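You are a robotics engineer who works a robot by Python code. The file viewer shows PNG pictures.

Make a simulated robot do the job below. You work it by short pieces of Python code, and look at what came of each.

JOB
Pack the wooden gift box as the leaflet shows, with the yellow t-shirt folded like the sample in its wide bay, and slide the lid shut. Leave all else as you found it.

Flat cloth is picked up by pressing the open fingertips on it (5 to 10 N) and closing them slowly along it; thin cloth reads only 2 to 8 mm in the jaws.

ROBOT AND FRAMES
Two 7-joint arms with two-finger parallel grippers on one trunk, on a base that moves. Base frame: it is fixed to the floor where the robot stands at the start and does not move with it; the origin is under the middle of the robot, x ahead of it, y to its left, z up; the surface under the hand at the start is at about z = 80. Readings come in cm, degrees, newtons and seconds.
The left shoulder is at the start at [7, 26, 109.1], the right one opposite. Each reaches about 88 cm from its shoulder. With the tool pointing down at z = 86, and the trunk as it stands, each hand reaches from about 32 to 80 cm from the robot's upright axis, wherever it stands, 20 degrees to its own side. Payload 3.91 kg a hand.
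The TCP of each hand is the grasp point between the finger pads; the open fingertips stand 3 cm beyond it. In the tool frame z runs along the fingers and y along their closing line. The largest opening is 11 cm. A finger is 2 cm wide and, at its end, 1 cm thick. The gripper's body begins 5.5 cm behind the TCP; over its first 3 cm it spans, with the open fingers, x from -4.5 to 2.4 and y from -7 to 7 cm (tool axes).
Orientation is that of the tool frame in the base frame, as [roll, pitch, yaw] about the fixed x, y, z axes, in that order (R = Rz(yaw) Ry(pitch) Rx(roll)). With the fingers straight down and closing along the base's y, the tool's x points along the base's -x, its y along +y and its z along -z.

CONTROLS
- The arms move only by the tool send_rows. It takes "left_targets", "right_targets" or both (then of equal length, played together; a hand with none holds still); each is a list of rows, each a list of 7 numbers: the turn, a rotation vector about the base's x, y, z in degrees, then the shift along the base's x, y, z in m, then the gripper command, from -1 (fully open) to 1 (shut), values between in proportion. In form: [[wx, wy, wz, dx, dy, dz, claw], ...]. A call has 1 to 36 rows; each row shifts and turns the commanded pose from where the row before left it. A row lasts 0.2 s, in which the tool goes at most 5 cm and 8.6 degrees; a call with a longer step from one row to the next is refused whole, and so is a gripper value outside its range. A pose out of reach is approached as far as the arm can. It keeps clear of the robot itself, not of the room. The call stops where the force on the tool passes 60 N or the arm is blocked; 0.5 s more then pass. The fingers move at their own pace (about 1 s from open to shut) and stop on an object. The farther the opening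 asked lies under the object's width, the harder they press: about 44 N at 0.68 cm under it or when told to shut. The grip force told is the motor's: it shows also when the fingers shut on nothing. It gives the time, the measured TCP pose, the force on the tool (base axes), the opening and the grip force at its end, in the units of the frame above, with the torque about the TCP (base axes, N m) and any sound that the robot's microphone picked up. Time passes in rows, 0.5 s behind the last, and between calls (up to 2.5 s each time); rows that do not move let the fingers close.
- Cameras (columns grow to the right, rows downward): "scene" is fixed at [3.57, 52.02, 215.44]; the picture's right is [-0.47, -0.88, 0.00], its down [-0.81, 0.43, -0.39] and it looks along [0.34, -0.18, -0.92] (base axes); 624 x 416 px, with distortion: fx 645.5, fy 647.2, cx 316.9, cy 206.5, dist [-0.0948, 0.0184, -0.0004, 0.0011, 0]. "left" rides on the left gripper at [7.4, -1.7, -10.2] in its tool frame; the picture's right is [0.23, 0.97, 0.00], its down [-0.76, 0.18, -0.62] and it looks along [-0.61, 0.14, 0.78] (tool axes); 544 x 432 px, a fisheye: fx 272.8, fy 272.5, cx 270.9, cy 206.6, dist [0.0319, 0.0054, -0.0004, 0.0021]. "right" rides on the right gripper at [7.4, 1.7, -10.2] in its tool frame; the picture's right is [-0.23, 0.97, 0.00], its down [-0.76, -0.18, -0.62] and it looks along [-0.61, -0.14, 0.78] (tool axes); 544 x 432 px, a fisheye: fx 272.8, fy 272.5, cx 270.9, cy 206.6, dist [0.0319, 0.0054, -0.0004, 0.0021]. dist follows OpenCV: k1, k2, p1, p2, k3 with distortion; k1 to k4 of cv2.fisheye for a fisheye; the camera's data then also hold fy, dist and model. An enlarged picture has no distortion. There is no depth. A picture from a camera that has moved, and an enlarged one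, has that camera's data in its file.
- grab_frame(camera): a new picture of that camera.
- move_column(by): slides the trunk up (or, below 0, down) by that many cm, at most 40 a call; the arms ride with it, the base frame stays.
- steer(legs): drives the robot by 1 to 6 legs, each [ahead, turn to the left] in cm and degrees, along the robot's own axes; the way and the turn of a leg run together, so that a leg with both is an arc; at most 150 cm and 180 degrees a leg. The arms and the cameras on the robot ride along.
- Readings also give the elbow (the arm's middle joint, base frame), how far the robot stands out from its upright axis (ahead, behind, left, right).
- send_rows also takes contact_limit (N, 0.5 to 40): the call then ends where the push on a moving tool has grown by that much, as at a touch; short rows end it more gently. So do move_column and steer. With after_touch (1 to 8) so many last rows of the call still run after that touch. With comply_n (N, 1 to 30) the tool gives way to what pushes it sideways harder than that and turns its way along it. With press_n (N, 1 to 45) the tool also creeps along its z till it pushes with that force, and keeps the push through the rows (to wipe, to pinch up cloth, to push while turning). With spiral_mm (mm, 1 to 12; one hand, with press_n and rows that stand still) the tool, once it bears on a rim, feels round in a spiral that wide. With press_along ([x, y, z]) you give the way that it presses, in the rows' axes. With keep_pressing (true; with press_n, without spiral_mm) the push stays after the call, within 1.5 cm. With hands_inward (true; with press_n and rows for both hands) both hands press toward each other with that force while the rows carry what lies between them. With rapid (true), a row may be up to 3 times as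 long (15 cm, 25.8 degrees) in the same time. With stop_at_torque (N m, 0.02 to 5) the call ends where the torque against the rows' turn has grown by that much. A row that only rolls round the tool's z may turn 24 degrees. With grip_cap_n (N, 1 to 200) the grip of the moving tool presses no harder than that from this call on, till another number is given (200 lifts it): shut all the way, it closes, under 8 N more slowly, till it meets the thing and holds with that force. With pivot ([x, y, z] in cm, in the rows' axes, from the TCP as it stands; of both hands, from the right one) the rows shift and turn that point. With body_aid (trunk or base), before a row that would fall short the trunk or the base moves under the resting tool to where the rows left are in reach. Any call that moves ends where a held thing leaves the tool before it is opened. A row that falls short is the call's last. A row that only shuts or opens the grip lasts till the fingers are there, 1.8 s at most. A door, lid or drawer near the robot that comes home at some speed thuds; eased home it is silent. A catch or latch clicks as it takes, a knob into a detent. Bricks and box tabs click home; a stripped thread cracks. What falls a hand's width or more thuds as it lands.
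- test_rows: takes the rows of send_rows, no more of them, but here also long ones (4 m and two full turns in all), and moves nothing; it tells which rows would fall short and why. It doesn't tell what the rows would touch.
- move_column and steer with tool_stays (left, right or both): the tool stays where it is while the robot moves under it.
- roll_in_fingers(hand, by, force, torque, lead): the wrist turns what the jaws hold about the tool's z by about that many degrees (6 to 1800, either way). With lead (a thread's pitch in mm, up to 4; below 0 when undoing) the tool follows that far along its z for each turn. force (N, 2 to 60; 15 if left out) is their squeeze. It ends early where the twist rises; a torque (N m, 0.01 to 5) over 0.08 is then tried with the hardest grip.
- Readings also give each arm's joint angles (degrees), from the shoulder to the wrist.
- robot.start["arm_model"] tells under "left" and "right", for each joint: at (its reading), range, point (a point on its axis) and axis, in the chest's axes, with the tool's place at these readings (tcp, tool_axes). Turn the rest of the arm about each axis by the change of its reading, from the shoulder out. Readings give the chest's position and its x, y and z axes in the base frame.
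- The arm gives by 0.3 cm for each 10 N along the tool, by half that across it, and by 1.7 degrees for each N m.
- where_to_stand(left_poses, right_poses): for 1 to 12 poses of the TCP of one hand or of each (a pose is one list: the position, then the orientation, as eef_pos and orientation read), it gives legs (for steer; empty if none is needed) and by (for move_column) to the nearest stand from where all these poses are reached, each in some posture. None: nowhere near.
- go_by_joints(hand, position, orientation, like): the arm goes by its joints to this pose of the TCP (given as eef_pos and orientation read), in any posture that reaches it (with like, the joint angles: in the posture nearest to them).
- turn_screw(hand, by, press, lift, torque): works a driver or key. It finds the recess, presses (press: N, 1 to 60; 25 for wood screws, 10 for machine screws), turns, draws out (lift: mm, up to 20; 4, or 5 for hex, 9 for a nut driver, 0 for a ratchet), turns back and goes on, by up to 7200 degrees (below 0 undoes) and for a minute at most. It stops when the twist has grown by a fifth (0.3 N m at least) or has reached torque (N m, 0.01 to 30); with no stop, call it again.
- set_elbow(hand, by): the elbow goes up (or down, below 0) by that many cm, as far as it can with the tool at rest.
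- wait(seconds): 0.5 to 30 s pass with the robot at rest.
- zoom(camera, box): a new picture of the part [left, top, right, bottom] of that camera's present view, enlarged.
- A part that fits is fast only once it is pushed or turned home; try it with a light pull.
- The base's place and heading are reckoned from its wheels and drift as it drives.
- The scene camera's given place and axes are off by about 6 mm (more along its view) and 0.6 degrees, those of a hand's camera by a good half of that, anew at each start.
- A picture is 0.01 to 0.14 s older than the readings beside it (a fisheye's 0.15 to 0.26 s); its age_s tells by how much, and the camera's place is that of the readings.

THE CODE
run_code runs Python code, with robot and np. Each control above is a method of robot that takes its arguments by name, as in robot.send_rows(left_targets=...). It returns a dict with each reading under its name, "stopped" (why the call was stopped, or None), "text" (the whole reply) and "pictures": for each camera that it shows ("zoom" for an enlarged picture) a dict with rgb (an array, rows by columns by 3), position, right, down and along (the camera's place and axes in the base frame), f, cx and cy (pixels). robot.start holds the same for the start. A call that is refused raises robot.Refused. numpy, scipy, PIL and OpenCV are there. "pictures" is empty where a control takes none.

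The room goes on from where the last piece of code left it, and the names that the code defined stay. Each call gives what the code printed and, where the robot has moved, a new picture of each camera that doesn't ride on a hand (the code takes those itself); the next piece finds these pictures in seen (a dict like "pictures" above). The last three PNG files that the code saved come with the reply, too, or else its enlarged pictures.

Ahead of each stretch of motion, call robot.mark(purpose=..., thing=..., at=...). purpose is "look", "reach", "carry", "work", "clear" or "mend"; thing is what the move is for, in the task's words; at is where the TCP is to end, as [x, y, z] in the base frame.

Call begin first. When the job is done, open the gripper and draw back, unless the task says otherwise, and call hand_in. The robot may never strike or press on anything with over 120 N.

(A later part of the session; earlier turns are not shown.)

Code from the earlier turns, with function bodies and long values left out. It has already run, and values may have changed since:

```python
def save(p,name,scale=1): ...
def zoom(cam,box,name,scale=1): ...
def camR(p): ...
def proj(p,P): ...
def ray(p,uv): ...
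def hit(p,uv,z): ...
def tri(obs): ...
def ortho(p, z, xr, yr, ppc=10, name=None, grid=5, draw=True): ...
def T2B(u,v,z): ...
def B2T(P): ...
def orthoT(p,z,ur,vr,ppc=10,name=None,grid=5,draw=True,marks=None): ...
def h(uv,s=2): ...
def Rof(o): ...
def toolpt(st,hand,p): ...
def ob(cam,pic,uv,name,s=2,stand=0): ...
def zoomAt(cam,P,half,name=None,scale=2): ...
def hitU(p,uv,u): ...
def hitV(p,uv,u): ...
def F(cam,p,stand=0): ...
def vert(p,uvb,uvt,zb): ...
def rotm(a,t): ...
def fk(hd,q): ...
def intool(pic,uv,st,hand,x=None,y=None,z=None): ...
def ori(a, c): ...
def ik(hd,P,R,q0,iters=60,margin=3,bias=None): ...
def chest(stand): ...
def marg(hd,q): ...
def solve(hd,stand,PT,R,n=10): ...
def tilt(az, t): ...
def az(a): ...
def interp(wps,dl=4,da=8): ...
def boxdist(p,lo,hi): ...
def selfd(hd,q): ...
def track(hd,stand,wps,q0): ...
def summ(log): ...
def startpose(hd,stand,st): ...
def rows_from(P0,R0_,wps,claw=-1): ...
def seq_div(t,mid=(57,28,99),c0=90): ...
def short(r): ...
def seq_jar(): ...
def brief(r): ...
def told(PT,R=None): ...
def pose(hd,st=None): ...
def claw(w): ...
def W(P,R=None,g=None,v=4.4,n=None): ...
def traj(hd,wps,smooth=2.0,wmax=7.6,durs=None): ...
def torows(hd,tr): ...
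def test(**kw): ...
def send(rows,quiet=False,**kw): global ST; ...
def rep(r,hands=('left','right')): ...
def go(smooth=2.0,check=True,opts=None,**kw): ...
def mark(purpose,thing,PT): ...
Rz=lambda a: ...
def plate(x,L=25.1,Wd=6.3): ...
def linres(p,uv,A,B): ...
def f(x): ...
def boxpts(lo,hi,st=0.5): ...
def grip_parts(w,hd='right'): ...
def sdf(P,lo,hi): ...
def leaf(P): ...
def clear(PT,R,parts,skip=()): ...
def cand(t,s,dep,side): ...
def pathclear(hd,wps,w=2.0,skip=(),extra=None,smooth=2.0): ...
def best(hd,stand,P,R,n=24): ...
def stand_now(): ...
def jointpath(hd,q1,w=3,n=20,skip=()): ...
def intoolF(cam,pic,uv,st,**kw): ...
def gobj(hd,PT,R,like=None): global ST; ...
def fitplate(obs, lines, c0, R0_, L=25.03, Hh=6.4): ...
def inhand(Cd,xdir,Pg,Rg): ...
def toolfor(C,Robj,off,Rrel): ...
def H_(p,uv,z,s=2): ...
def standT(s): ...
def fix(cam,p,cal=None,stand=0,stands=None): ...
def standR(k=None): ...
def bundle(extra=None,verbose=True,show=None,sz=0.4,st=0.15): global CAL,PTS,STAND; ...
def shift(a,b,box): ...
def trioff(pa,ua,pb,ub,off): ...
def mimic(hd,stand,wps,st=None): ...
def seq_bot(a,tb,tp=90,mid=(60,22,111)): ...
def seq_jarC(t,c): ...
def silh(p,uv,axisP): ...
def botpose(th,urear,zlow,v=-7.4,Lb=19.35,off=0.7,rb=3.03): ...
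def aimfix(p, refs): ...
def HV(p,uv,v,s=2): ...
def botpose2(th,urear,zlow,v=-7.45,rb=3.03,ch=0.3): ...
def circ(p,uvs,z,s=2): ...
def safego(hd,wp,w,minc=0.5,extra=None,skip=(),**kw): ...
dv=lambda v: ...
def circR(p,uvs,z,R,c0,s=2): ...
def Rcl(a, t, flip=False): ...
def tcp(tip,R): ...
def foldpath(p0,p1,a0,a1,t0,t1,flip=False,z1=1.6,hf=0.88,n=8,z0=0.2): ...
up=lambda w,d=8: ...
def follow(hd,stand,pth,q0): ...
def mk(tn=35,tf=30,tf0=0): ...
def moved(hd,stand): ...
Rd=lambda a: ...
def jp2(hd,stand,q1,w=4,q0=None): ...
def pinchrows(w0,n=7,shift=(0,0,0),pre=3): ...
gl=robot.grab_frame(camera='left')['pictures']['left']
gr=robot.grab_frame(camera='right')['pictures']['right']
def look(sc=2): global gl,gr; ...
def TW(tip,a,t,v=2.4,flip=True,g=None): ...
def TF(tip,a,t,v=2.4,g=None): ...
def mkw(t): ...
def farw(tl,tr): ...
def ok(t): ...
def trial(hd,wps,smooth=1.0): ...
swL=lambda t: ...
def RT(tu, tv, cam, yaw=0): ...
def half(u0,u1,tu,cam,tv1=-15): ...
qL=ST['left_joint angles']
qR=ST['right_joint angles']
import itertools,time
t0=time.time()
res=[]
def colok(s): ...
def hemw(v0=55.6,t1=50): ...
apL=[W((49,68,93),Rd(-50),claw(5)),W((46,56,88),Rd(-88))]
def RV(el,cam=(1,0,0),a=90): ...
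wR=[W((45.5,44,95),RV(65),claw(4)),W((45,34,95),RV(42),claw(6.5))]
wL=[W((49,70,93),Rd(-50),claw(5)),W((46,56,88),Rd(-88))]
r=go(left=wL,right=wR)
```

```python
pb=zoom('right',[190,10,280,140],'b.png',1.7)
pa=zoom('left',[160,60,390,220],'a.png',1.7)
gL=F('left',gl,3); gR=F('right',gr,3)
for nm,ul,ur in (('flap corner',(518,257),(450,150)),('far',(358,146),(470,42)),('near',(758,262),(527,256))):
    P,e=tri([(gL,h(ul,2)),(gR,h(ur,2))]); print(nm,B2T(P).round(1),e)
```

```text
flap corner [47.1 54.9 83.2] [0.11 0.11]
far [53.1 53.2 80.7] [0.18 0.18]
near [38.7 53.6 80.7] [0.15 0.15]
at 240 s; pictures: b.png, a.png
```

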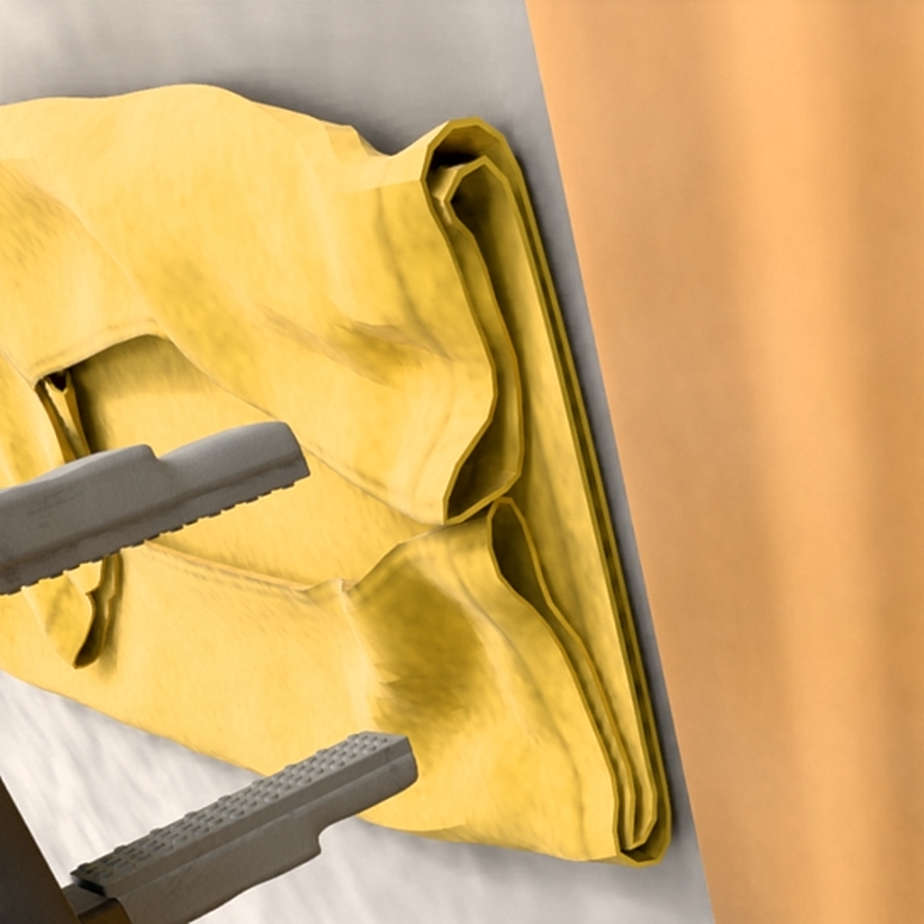

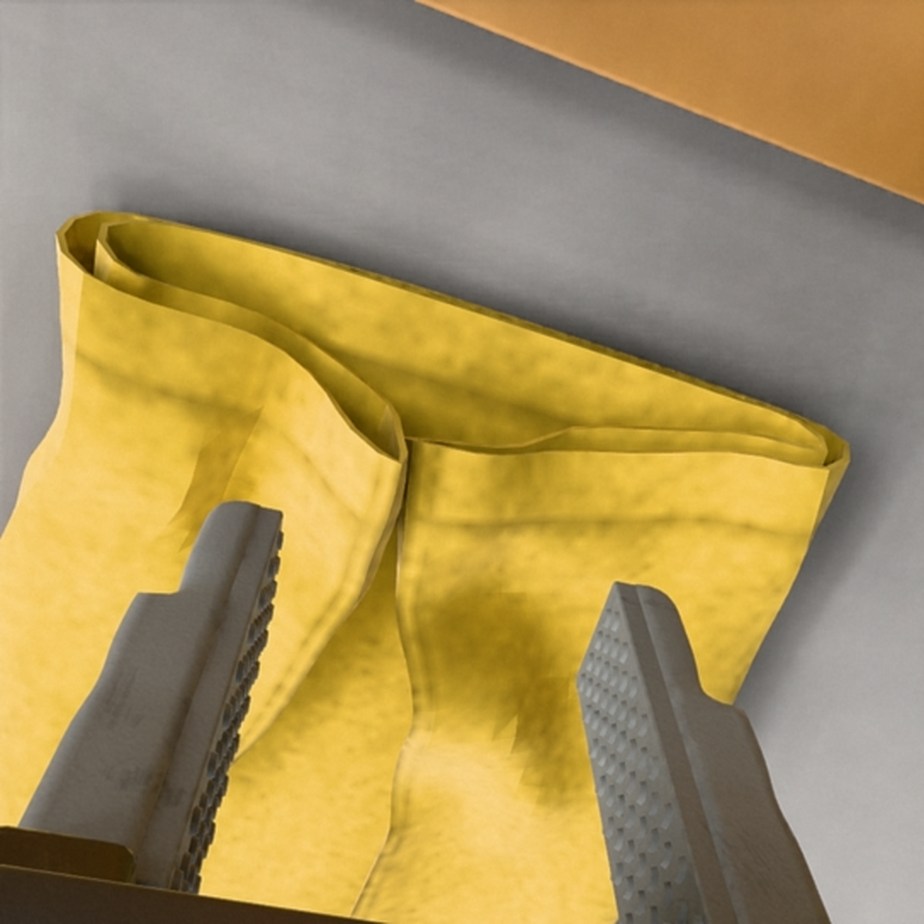

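```python
r=go(left=[W((46.4,55.9,84.0),Rd(-88),claw(4.7),v=2.2)])
mark('work','yellow t-shirt, pinch the hem',(46.4,55.9,83.3))
r=send({'left':[[0,0,0]+dv((0,0,-0.3))+[claw(4.7)]]+pinchrows(4.7,n=6,pre=6)},press_n=8)
look()
pb=zoom('right',[190,10,280,140],'c.png',1.7)
```

```text
stopped: None | t 241.6 chest z 130.56
left T [46.43 55.88 84.  ] z [ 0.002 -0.001 -1.   ] x [ 0.036 -0.999  0.002] F [ 0.5 -0.   0. ] M [-0.01  0.08  0.  ] w 4.72 g 0.0 
   q [77.8, -6.9, -116.7, 86.4, -64.0, -10.5, -89.6] el [ 45.  78. 121.]
   left joints allow a turn about the tool's z of : [100.0, -270.0]
stopped: None | t 250.1 chest z 130.57
left T [46.47 55.83 83.29] z [ 0.003 -0.001 -1.   ] x [ 0.035 -0.999  0.002] F [0.3 0.9 8. ] M [-0.01  0.08 -0.02] w 0.7 g 23.7 
   q [77.0, -7.1, -117.2, 85.1, -63.3, -10.7, -90.6] el [ 45.  78. 121.]
   left_mean force : [0.29, 0.7, 7.82]
   right_mean force : [-0.19, 0.08, -0.03]
   left joints allow a turn about the tool's z of : [100.0, -270.0]
at 250 s; pictures: scene, a.png, b.png, c.png
```

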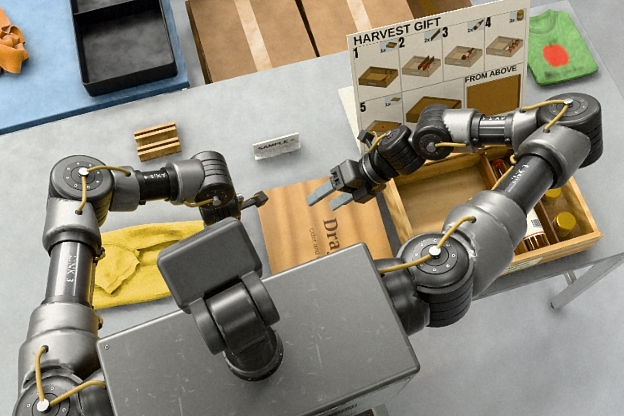

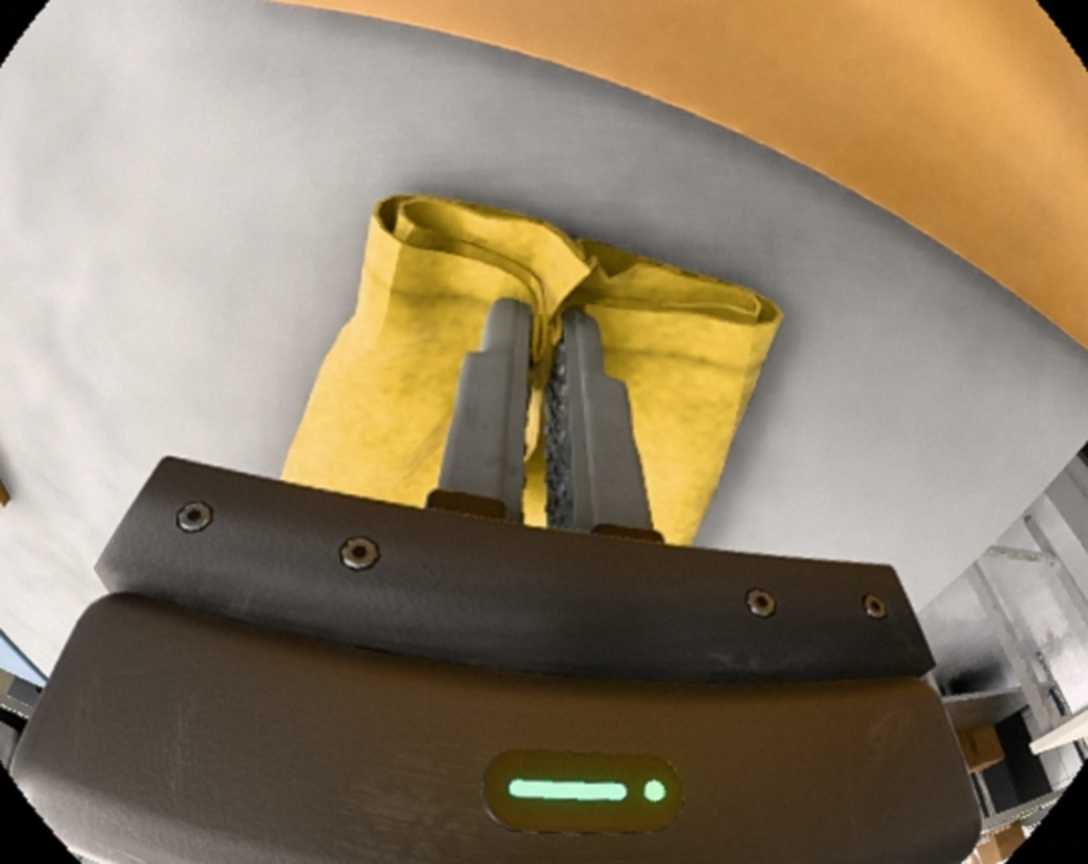

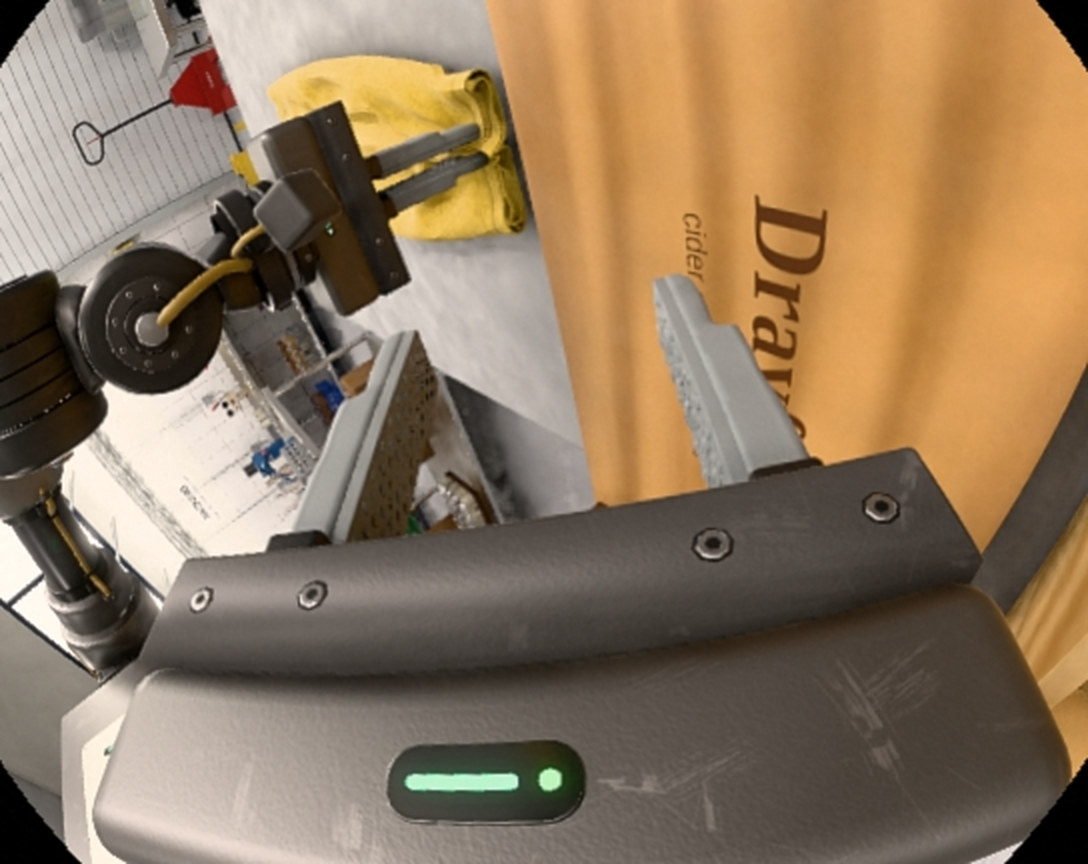

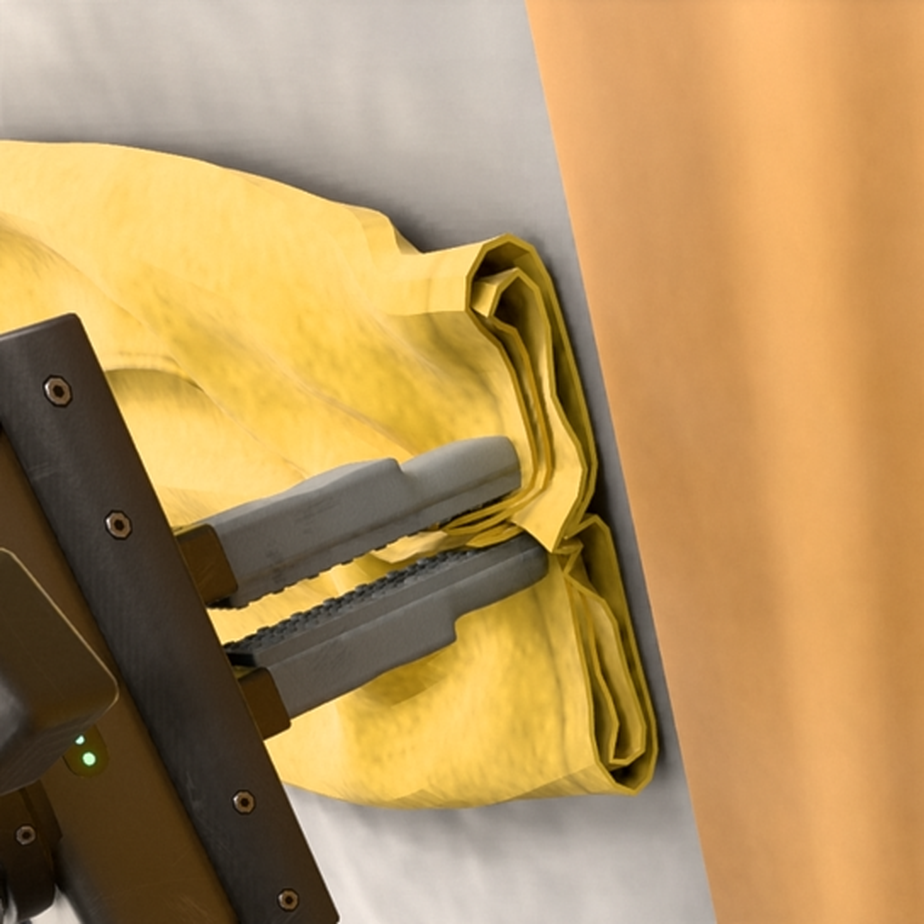

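```python
hw=[TF((46.5,59.5,87),-88,16,3),TF((46.8,65.5,91),-88,30,3),TF((47.2,73.5,92.3),-88,42,3),TF((47.6,81,90.5),-88,50,3)]
mark('work','yellow t-shirt, fold in half',(48.1,89,85.5))
r=go(left=hw,smooth=1.5)
if r:
    look()
    pb=zoom('right',[100,10,280,170],'c.png',1.7)
```

```text
stopped: None | t 253.1 chest z 130.52
left T [47.51 83.06 91.87] z [ 0.019 -0.767 -0.642] x [ 0.022 -0.641  0.767] F [ 0.1 -0.2 -0.4] M [0.03 0.03 0.  ] w 0.69 g 23.4 
   q [73.4, 56.7, -108.3, 99.6, -28.8, 26.2, -139.4] el [ 28. 114. 123.]
   left joints allow a turn about the tool's z of : [40.0, -320.0]
at 253 s; pictures: scene, a.png, b.png, c.png
```

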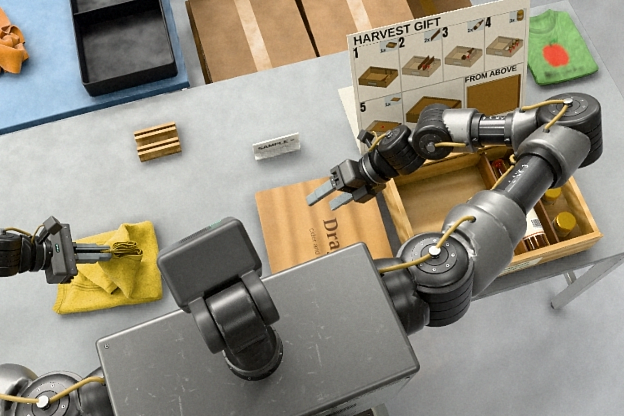

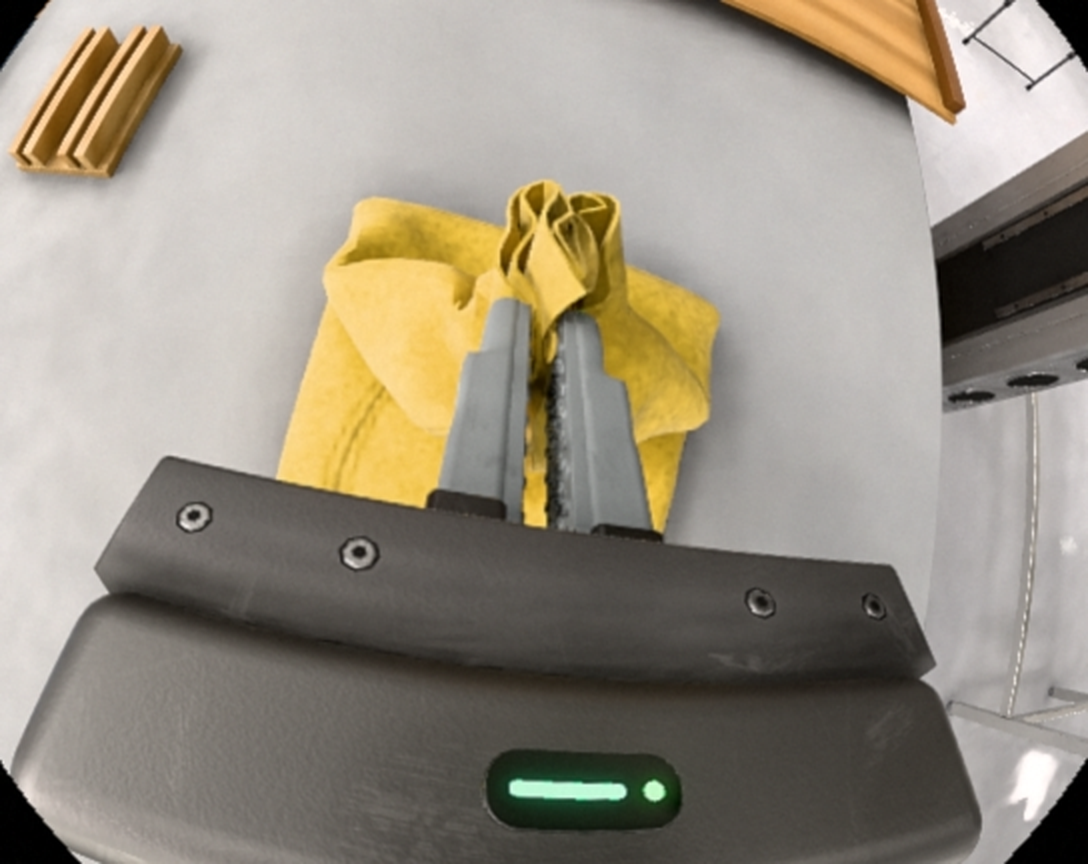

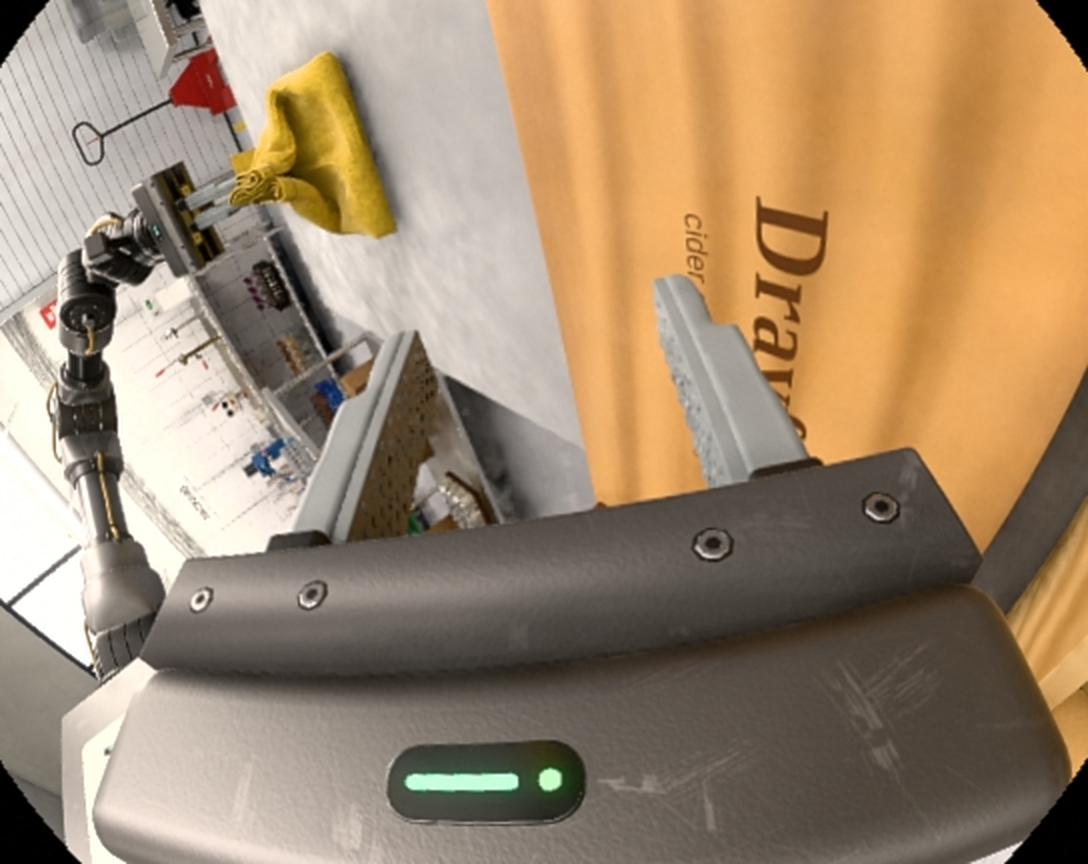

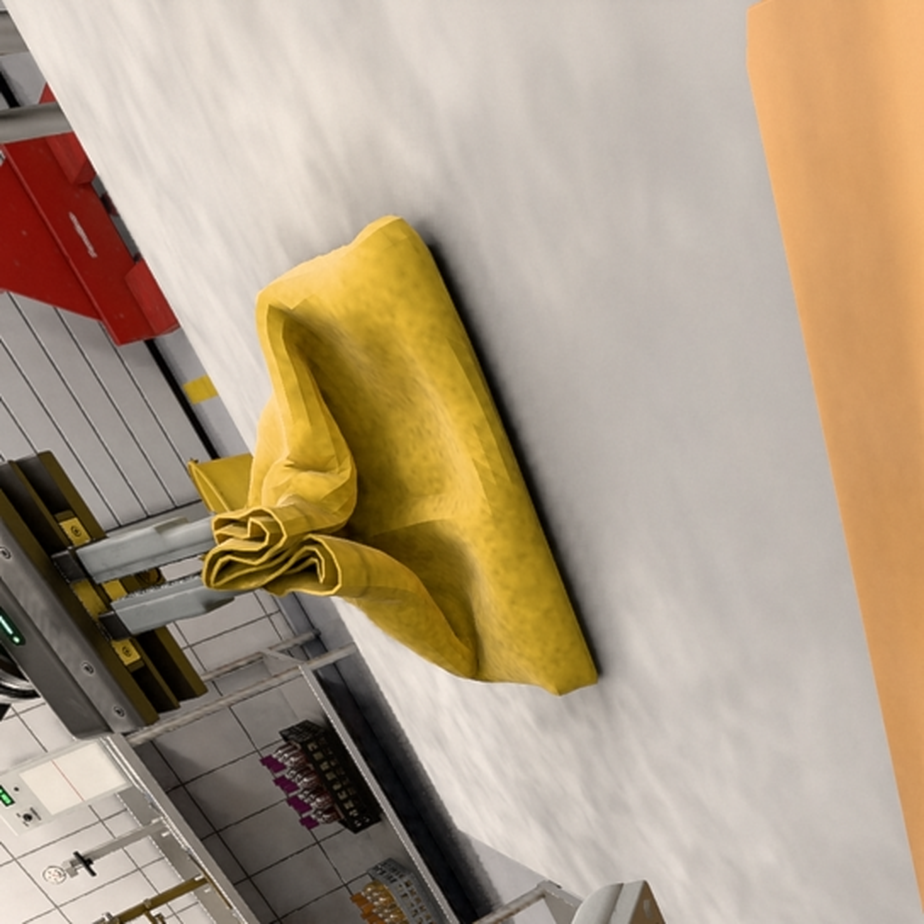

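```python
p=zoom('scene',[40,205,200,325],'c.png',2); pz=F('scene',p)
orthoT(pz,81,(32,62),(65,102),24,'a.png')
```

```text
at 253 s; pictures: c.png, a.png
```

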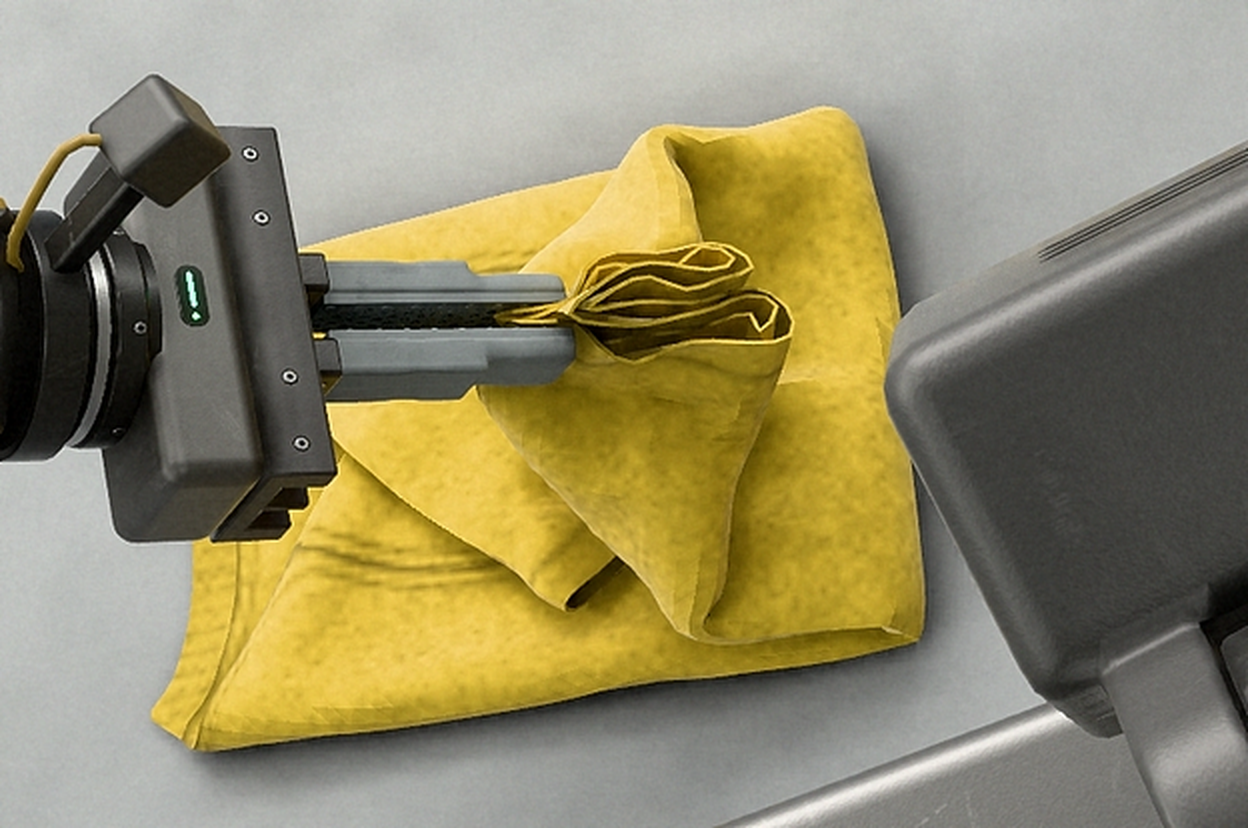

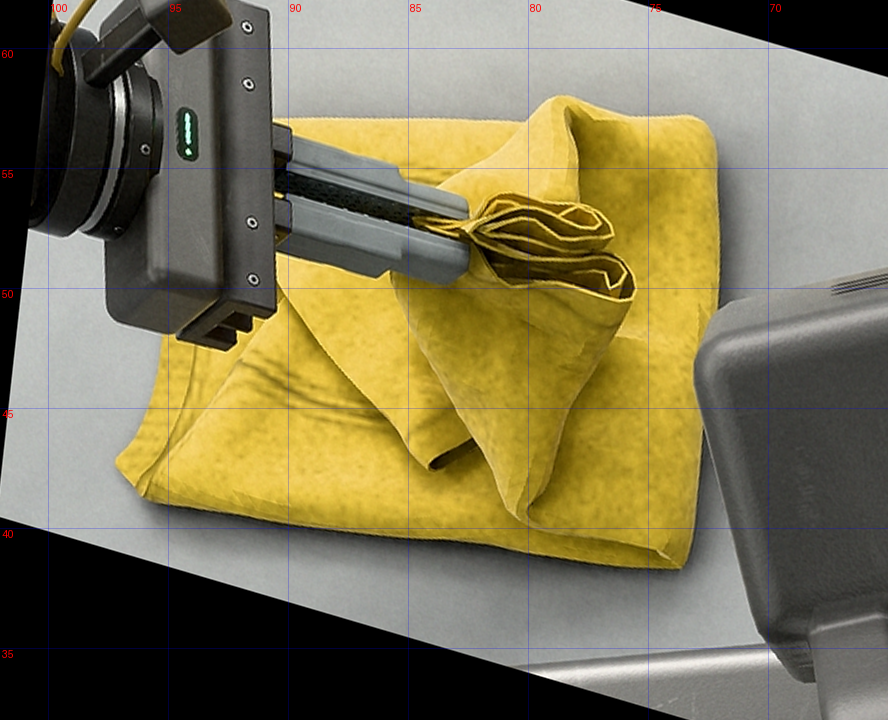

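```python
for t in (78,72,66):
    hw=[TF((47.9,85.5,90.5),-88,62,2.2),TF((48.2,89,88),-88,t,2.2)]
    tt=trial('left',hw+[TF((48.3,91,85.3),-88,t,2.2)]); print(t,tt[:150],clear(tcp((48.3,91,85.3),hw[-1]['R']),hw[-1]['R'],grip_parts(0.7,'left'))[0])
    if ok(tt): break
r=go(left=hw,smooth=1.5)
if r:
    look()
    pb=zoom('right',[90,10,210,130],'b.png',1.7)
    p=zoom('scene',[30,205,190,325],'c.png',2); pz=F('scene',p)
```

```text
78 every row is in reach (2.47, 'body', 'table')
stopped: None | t 254.9 chest z 130.52
left T [48.09 91.46 88.53] z [ 0.034 -0.976 -0.213] x [ 0.012 -0.213  0.977] F [ 0.3 -0.6 -0.3] M [ 0.04  0.02 -0.01] w 0.69 g 23.1 
   q [55.3, 53.5, -102.3, 65.8, -12.4, 71.7, -146.1] el [ 26. 112. 116.]
   left joints allow a turn about the tool's z of : [100.0, -360.0]
at 255 s; pictures: scene, a.png, b.png, c.png
```

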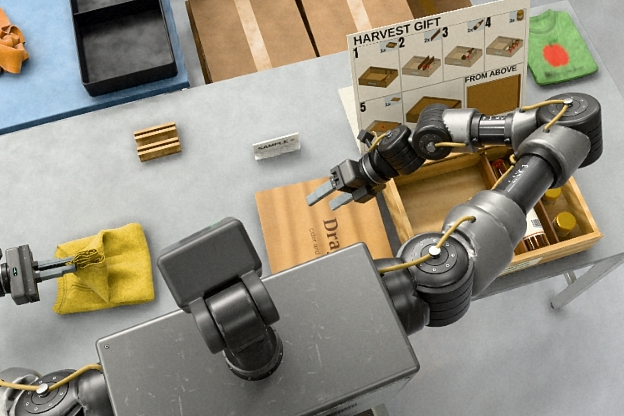

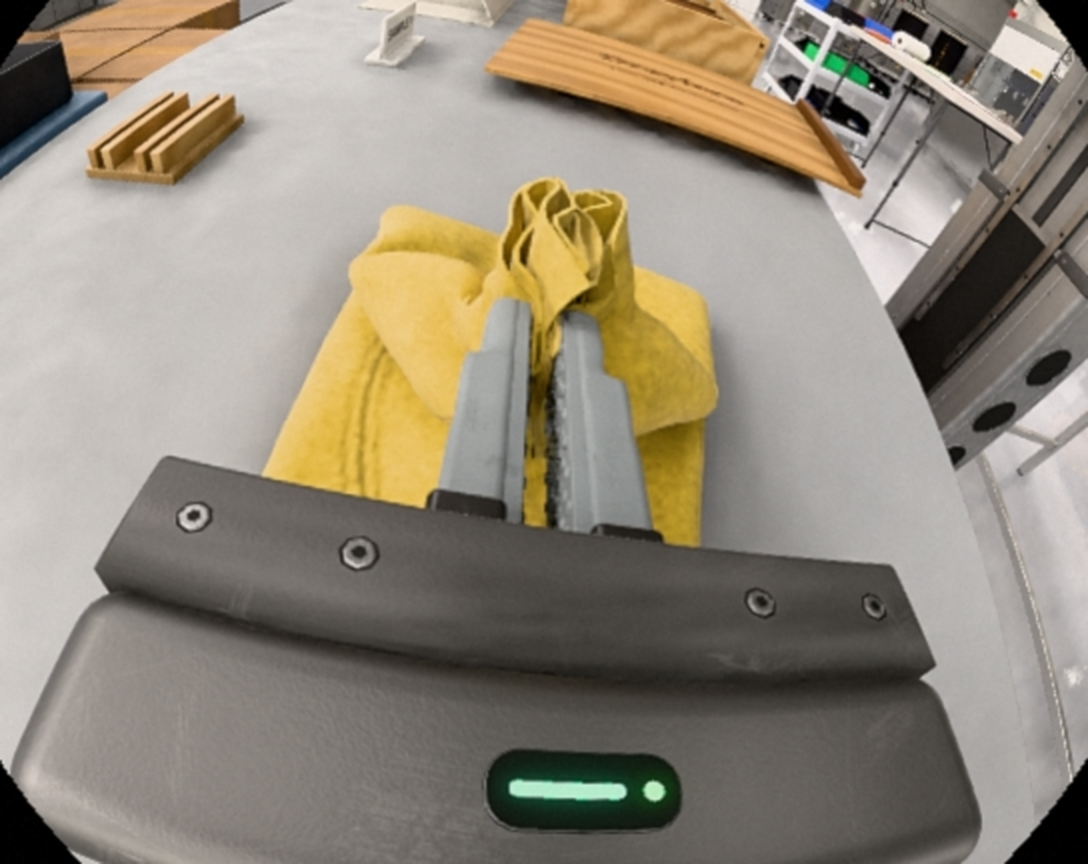

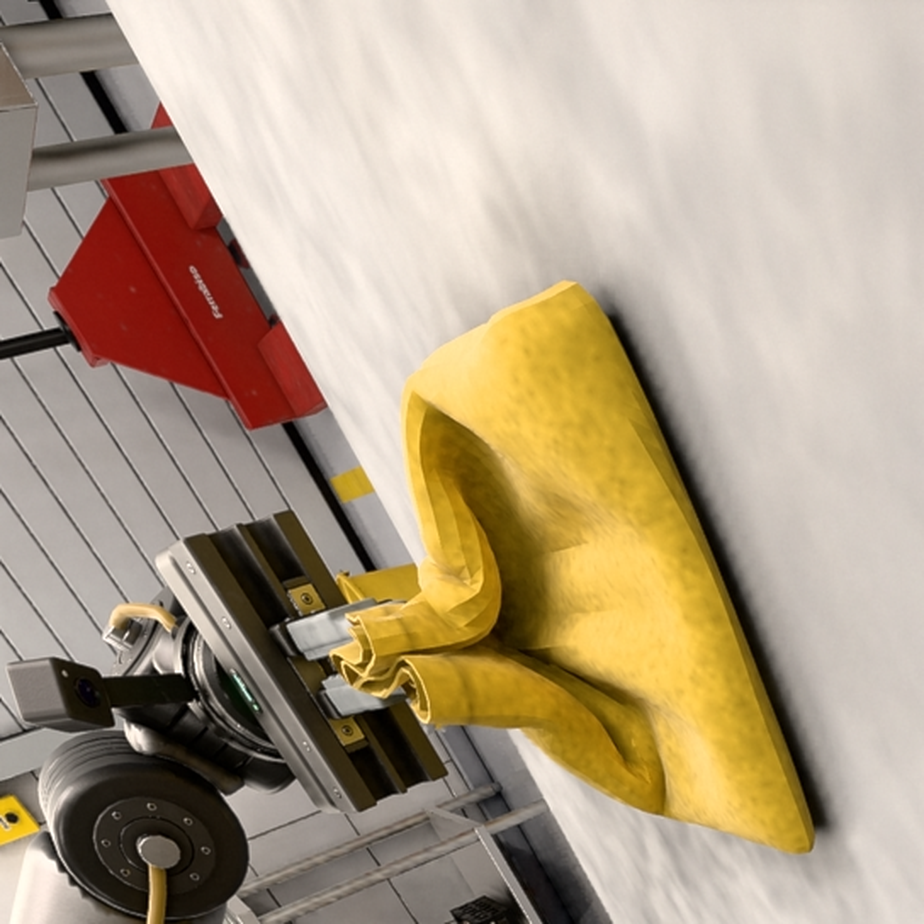

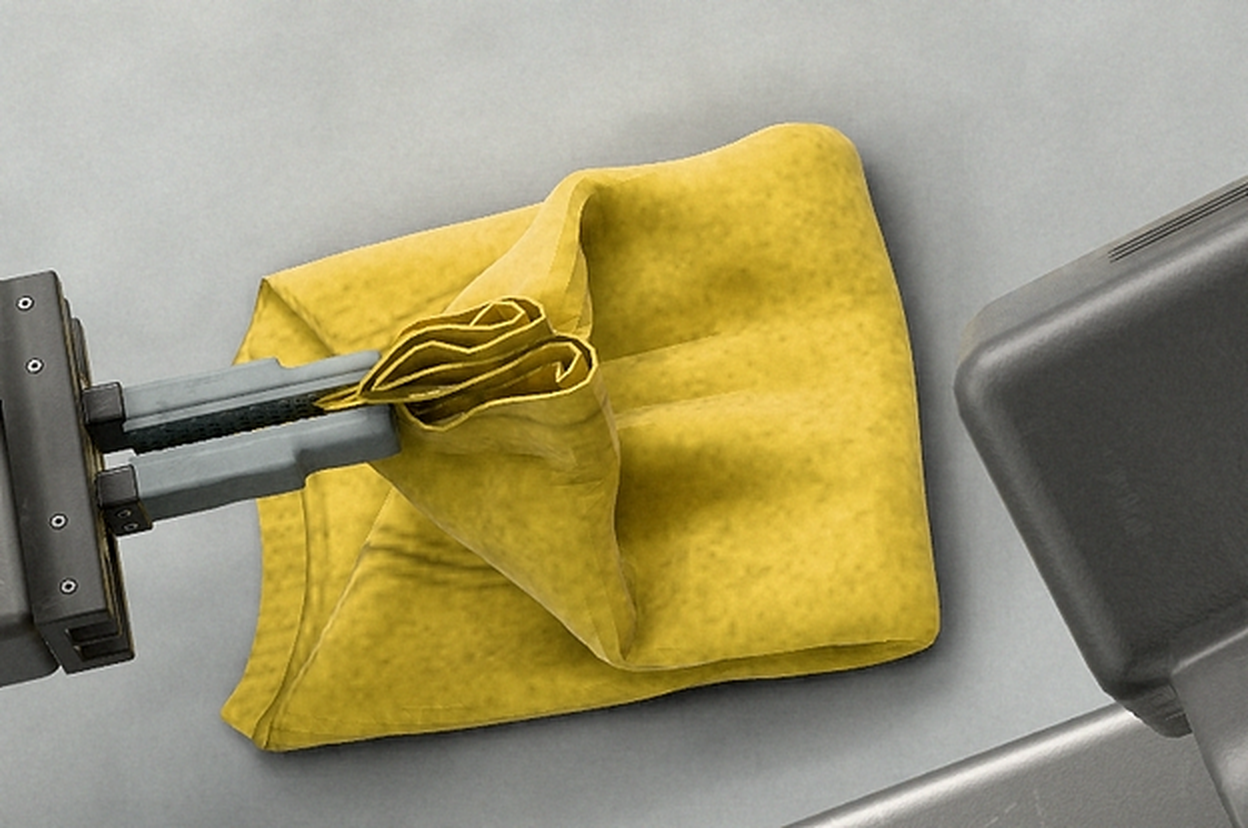

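```python
orthoT(pz,81,(32,62),(65,102),24,'a.png')
Bq=F('right',pb,3); gL=F('left',gl,3)
for nm,us,ur in (('far wing',(575,172),(410,385)),('near wing',(620,668),(662,812)),('far hem corner',(535,300),(350,620)),('near hem corner',(592,350),(425,700)),('fold far',(830,128),(570,283)),('fold near',(938,640),(805,850))):
    P,e=tri([(pz,h(us,2)),(Bq,h(ur,1.7))]); print(nm,B2T(P).round(1),e)
```

```text
far wing [55.7 82.7 85.3] [0.1 0.1]
near wing [40.  84.4 83.4] [0.08 0.08]
far hem corner [49.7 83.2 90.7] [0.23 0.23]
near hem corner [47.3 81.8 90.3] [0.25 0.25]
fold far [56.7 75.2 81.4] [0.1 0.1]
fold near [38.6 75.1 81.6] [0.08 0.08]
at 255 s; pictures: a.png
```

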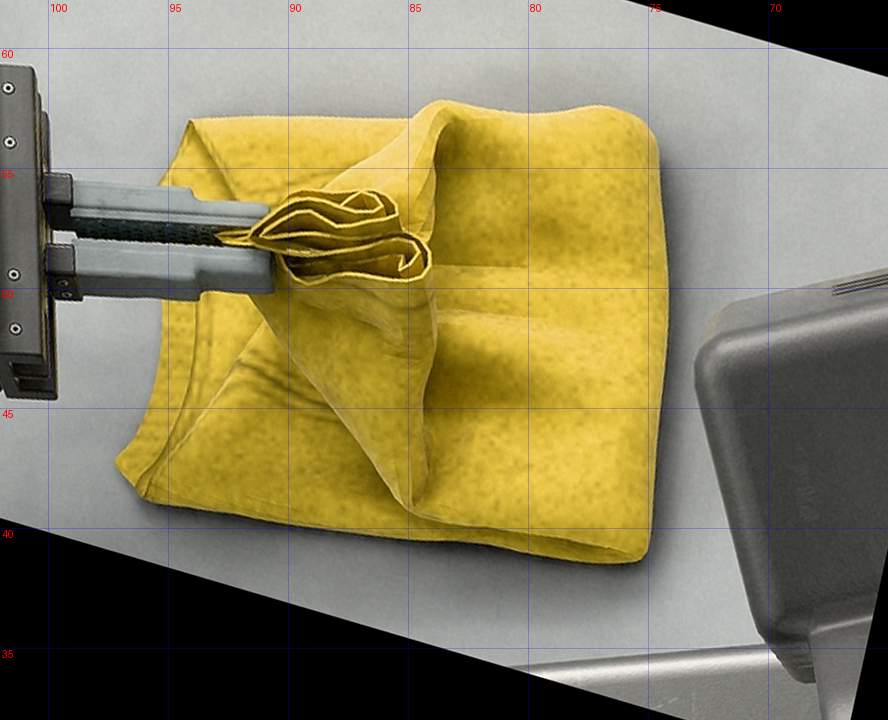

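```python
hw=[TF((48.2,89.8,86.2),-88,78,1.6),W(None,None,claw(5),n=3),TF((48.2,93.5,87.5),-88,72,2.2),TF((48.2,93,96),-88,45,3.5)]
mark('clear','yellow t-shirt, hem',hw[-1]['P'])
r=go(left=hw,smooth=1.0)
if r:
    look()
    pb=zoom('right',[90,10,210,130],'b.png',1.7)
    p=zoom('scene',[30,205,190,325],'c.png',2); pz=F('scene',p)
```

```text
stopped: None | t 258.1 chest z 130.52
left T [48.12 94.83 97.85] z [ 0.032 -0.709 -0.705] x [ 0.022 -0.704  0.709] F [ 0.1 -0.2 -0.3] M [ 0.01 -0.01  0.01] w 5.09 g 0.1 
   q [92.6, 64.4, -121.3, 94.3, -37.3, 38.6, -145.7] el [ 24. 116. 130.]
   left joints allow a turn about the tool's z of : [30.0, -330.0]
at 258 s; pictures: scene, a.png, b.png, c.png
```

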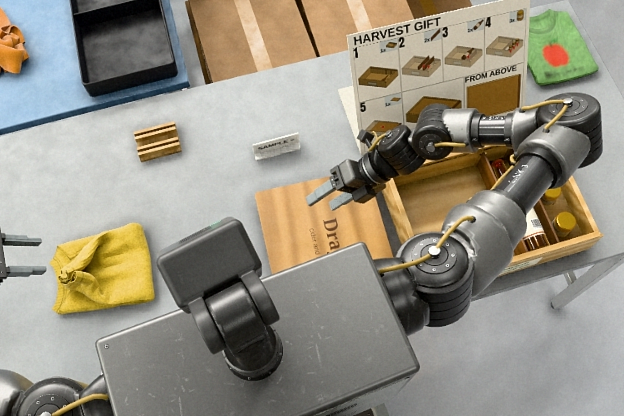

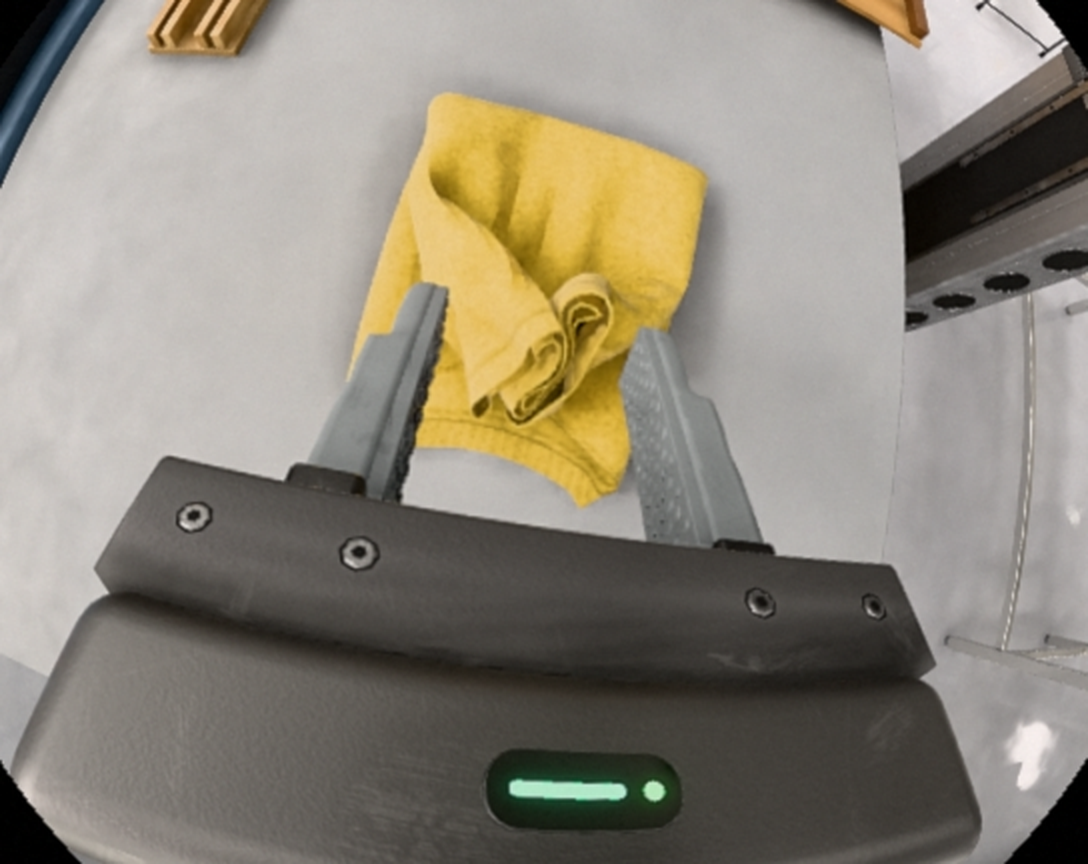

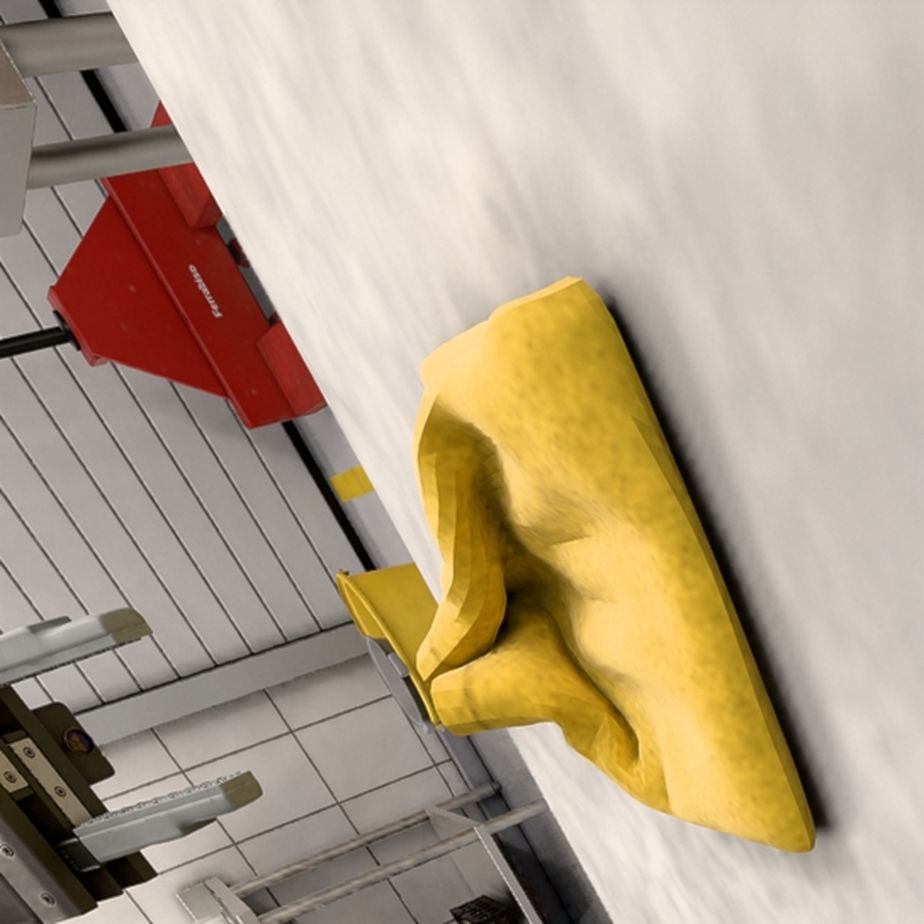

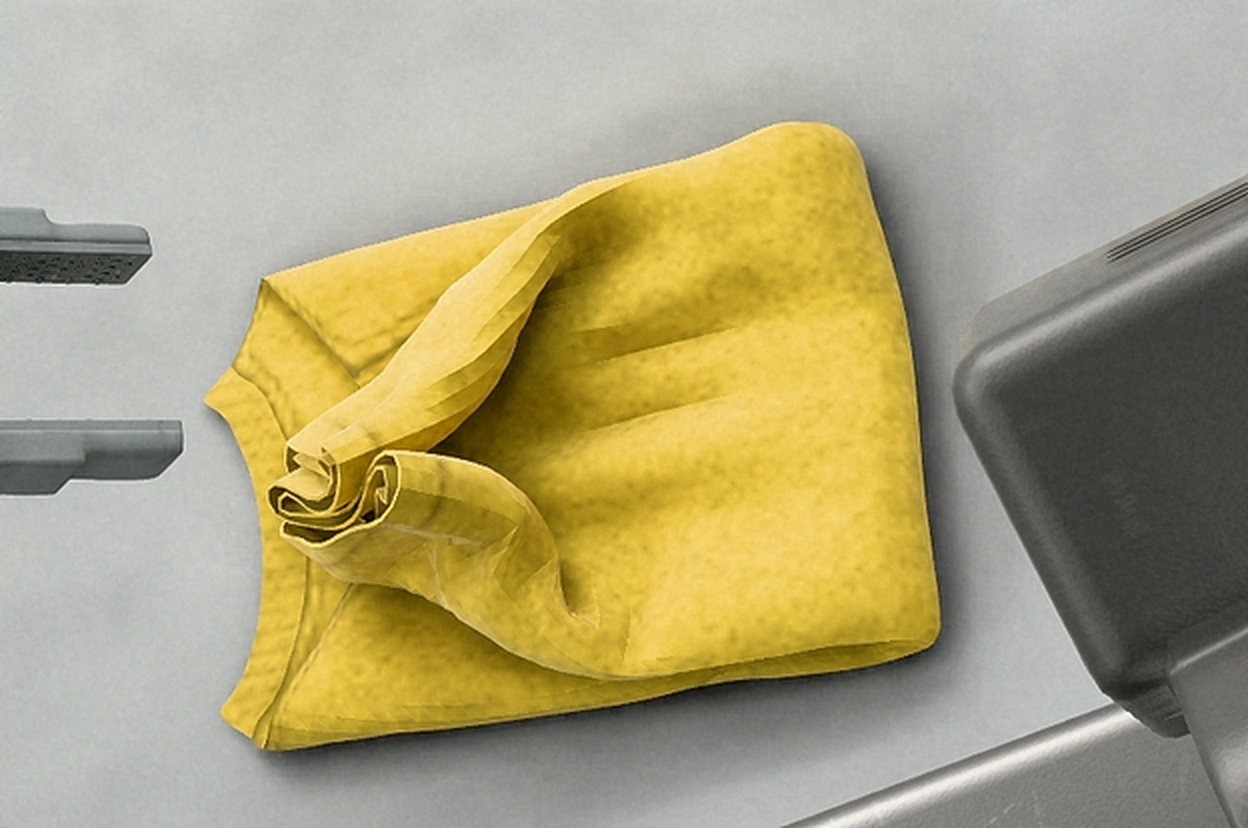

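```python
pa=zoom('left',[190,70,350,230],'a.png',1.7); A=F('left',pa,3); Bq=F('right',pb,3)
pc=zoom('scene',[55,235,125,305],'c.png',1.7); C=F('scene',pc)
orthoT(pz,84,(35,60),(72,100),32,'b.png')
for nm,us,ur in (('far hem corner',(325,455),(422,665)),('near hem corner',(388,455),(437,690)),('near wing',(625,650),(660,800))):
    P,e=tri([(pz,h(us,2)),(Bq,h(ur,1.7))]); print(nm,B2T(P).round(1),e)
```

```text
far hem corner [47.4 90.8 87.9] [0.06 0.06]
near hem corner [46.7 88.8 88.3] [0.12 0.12]
near wing [40.5 84.1 83.3] [0.05 0.05]
at 258 s; pictures: a.png, c.png, b.png
```

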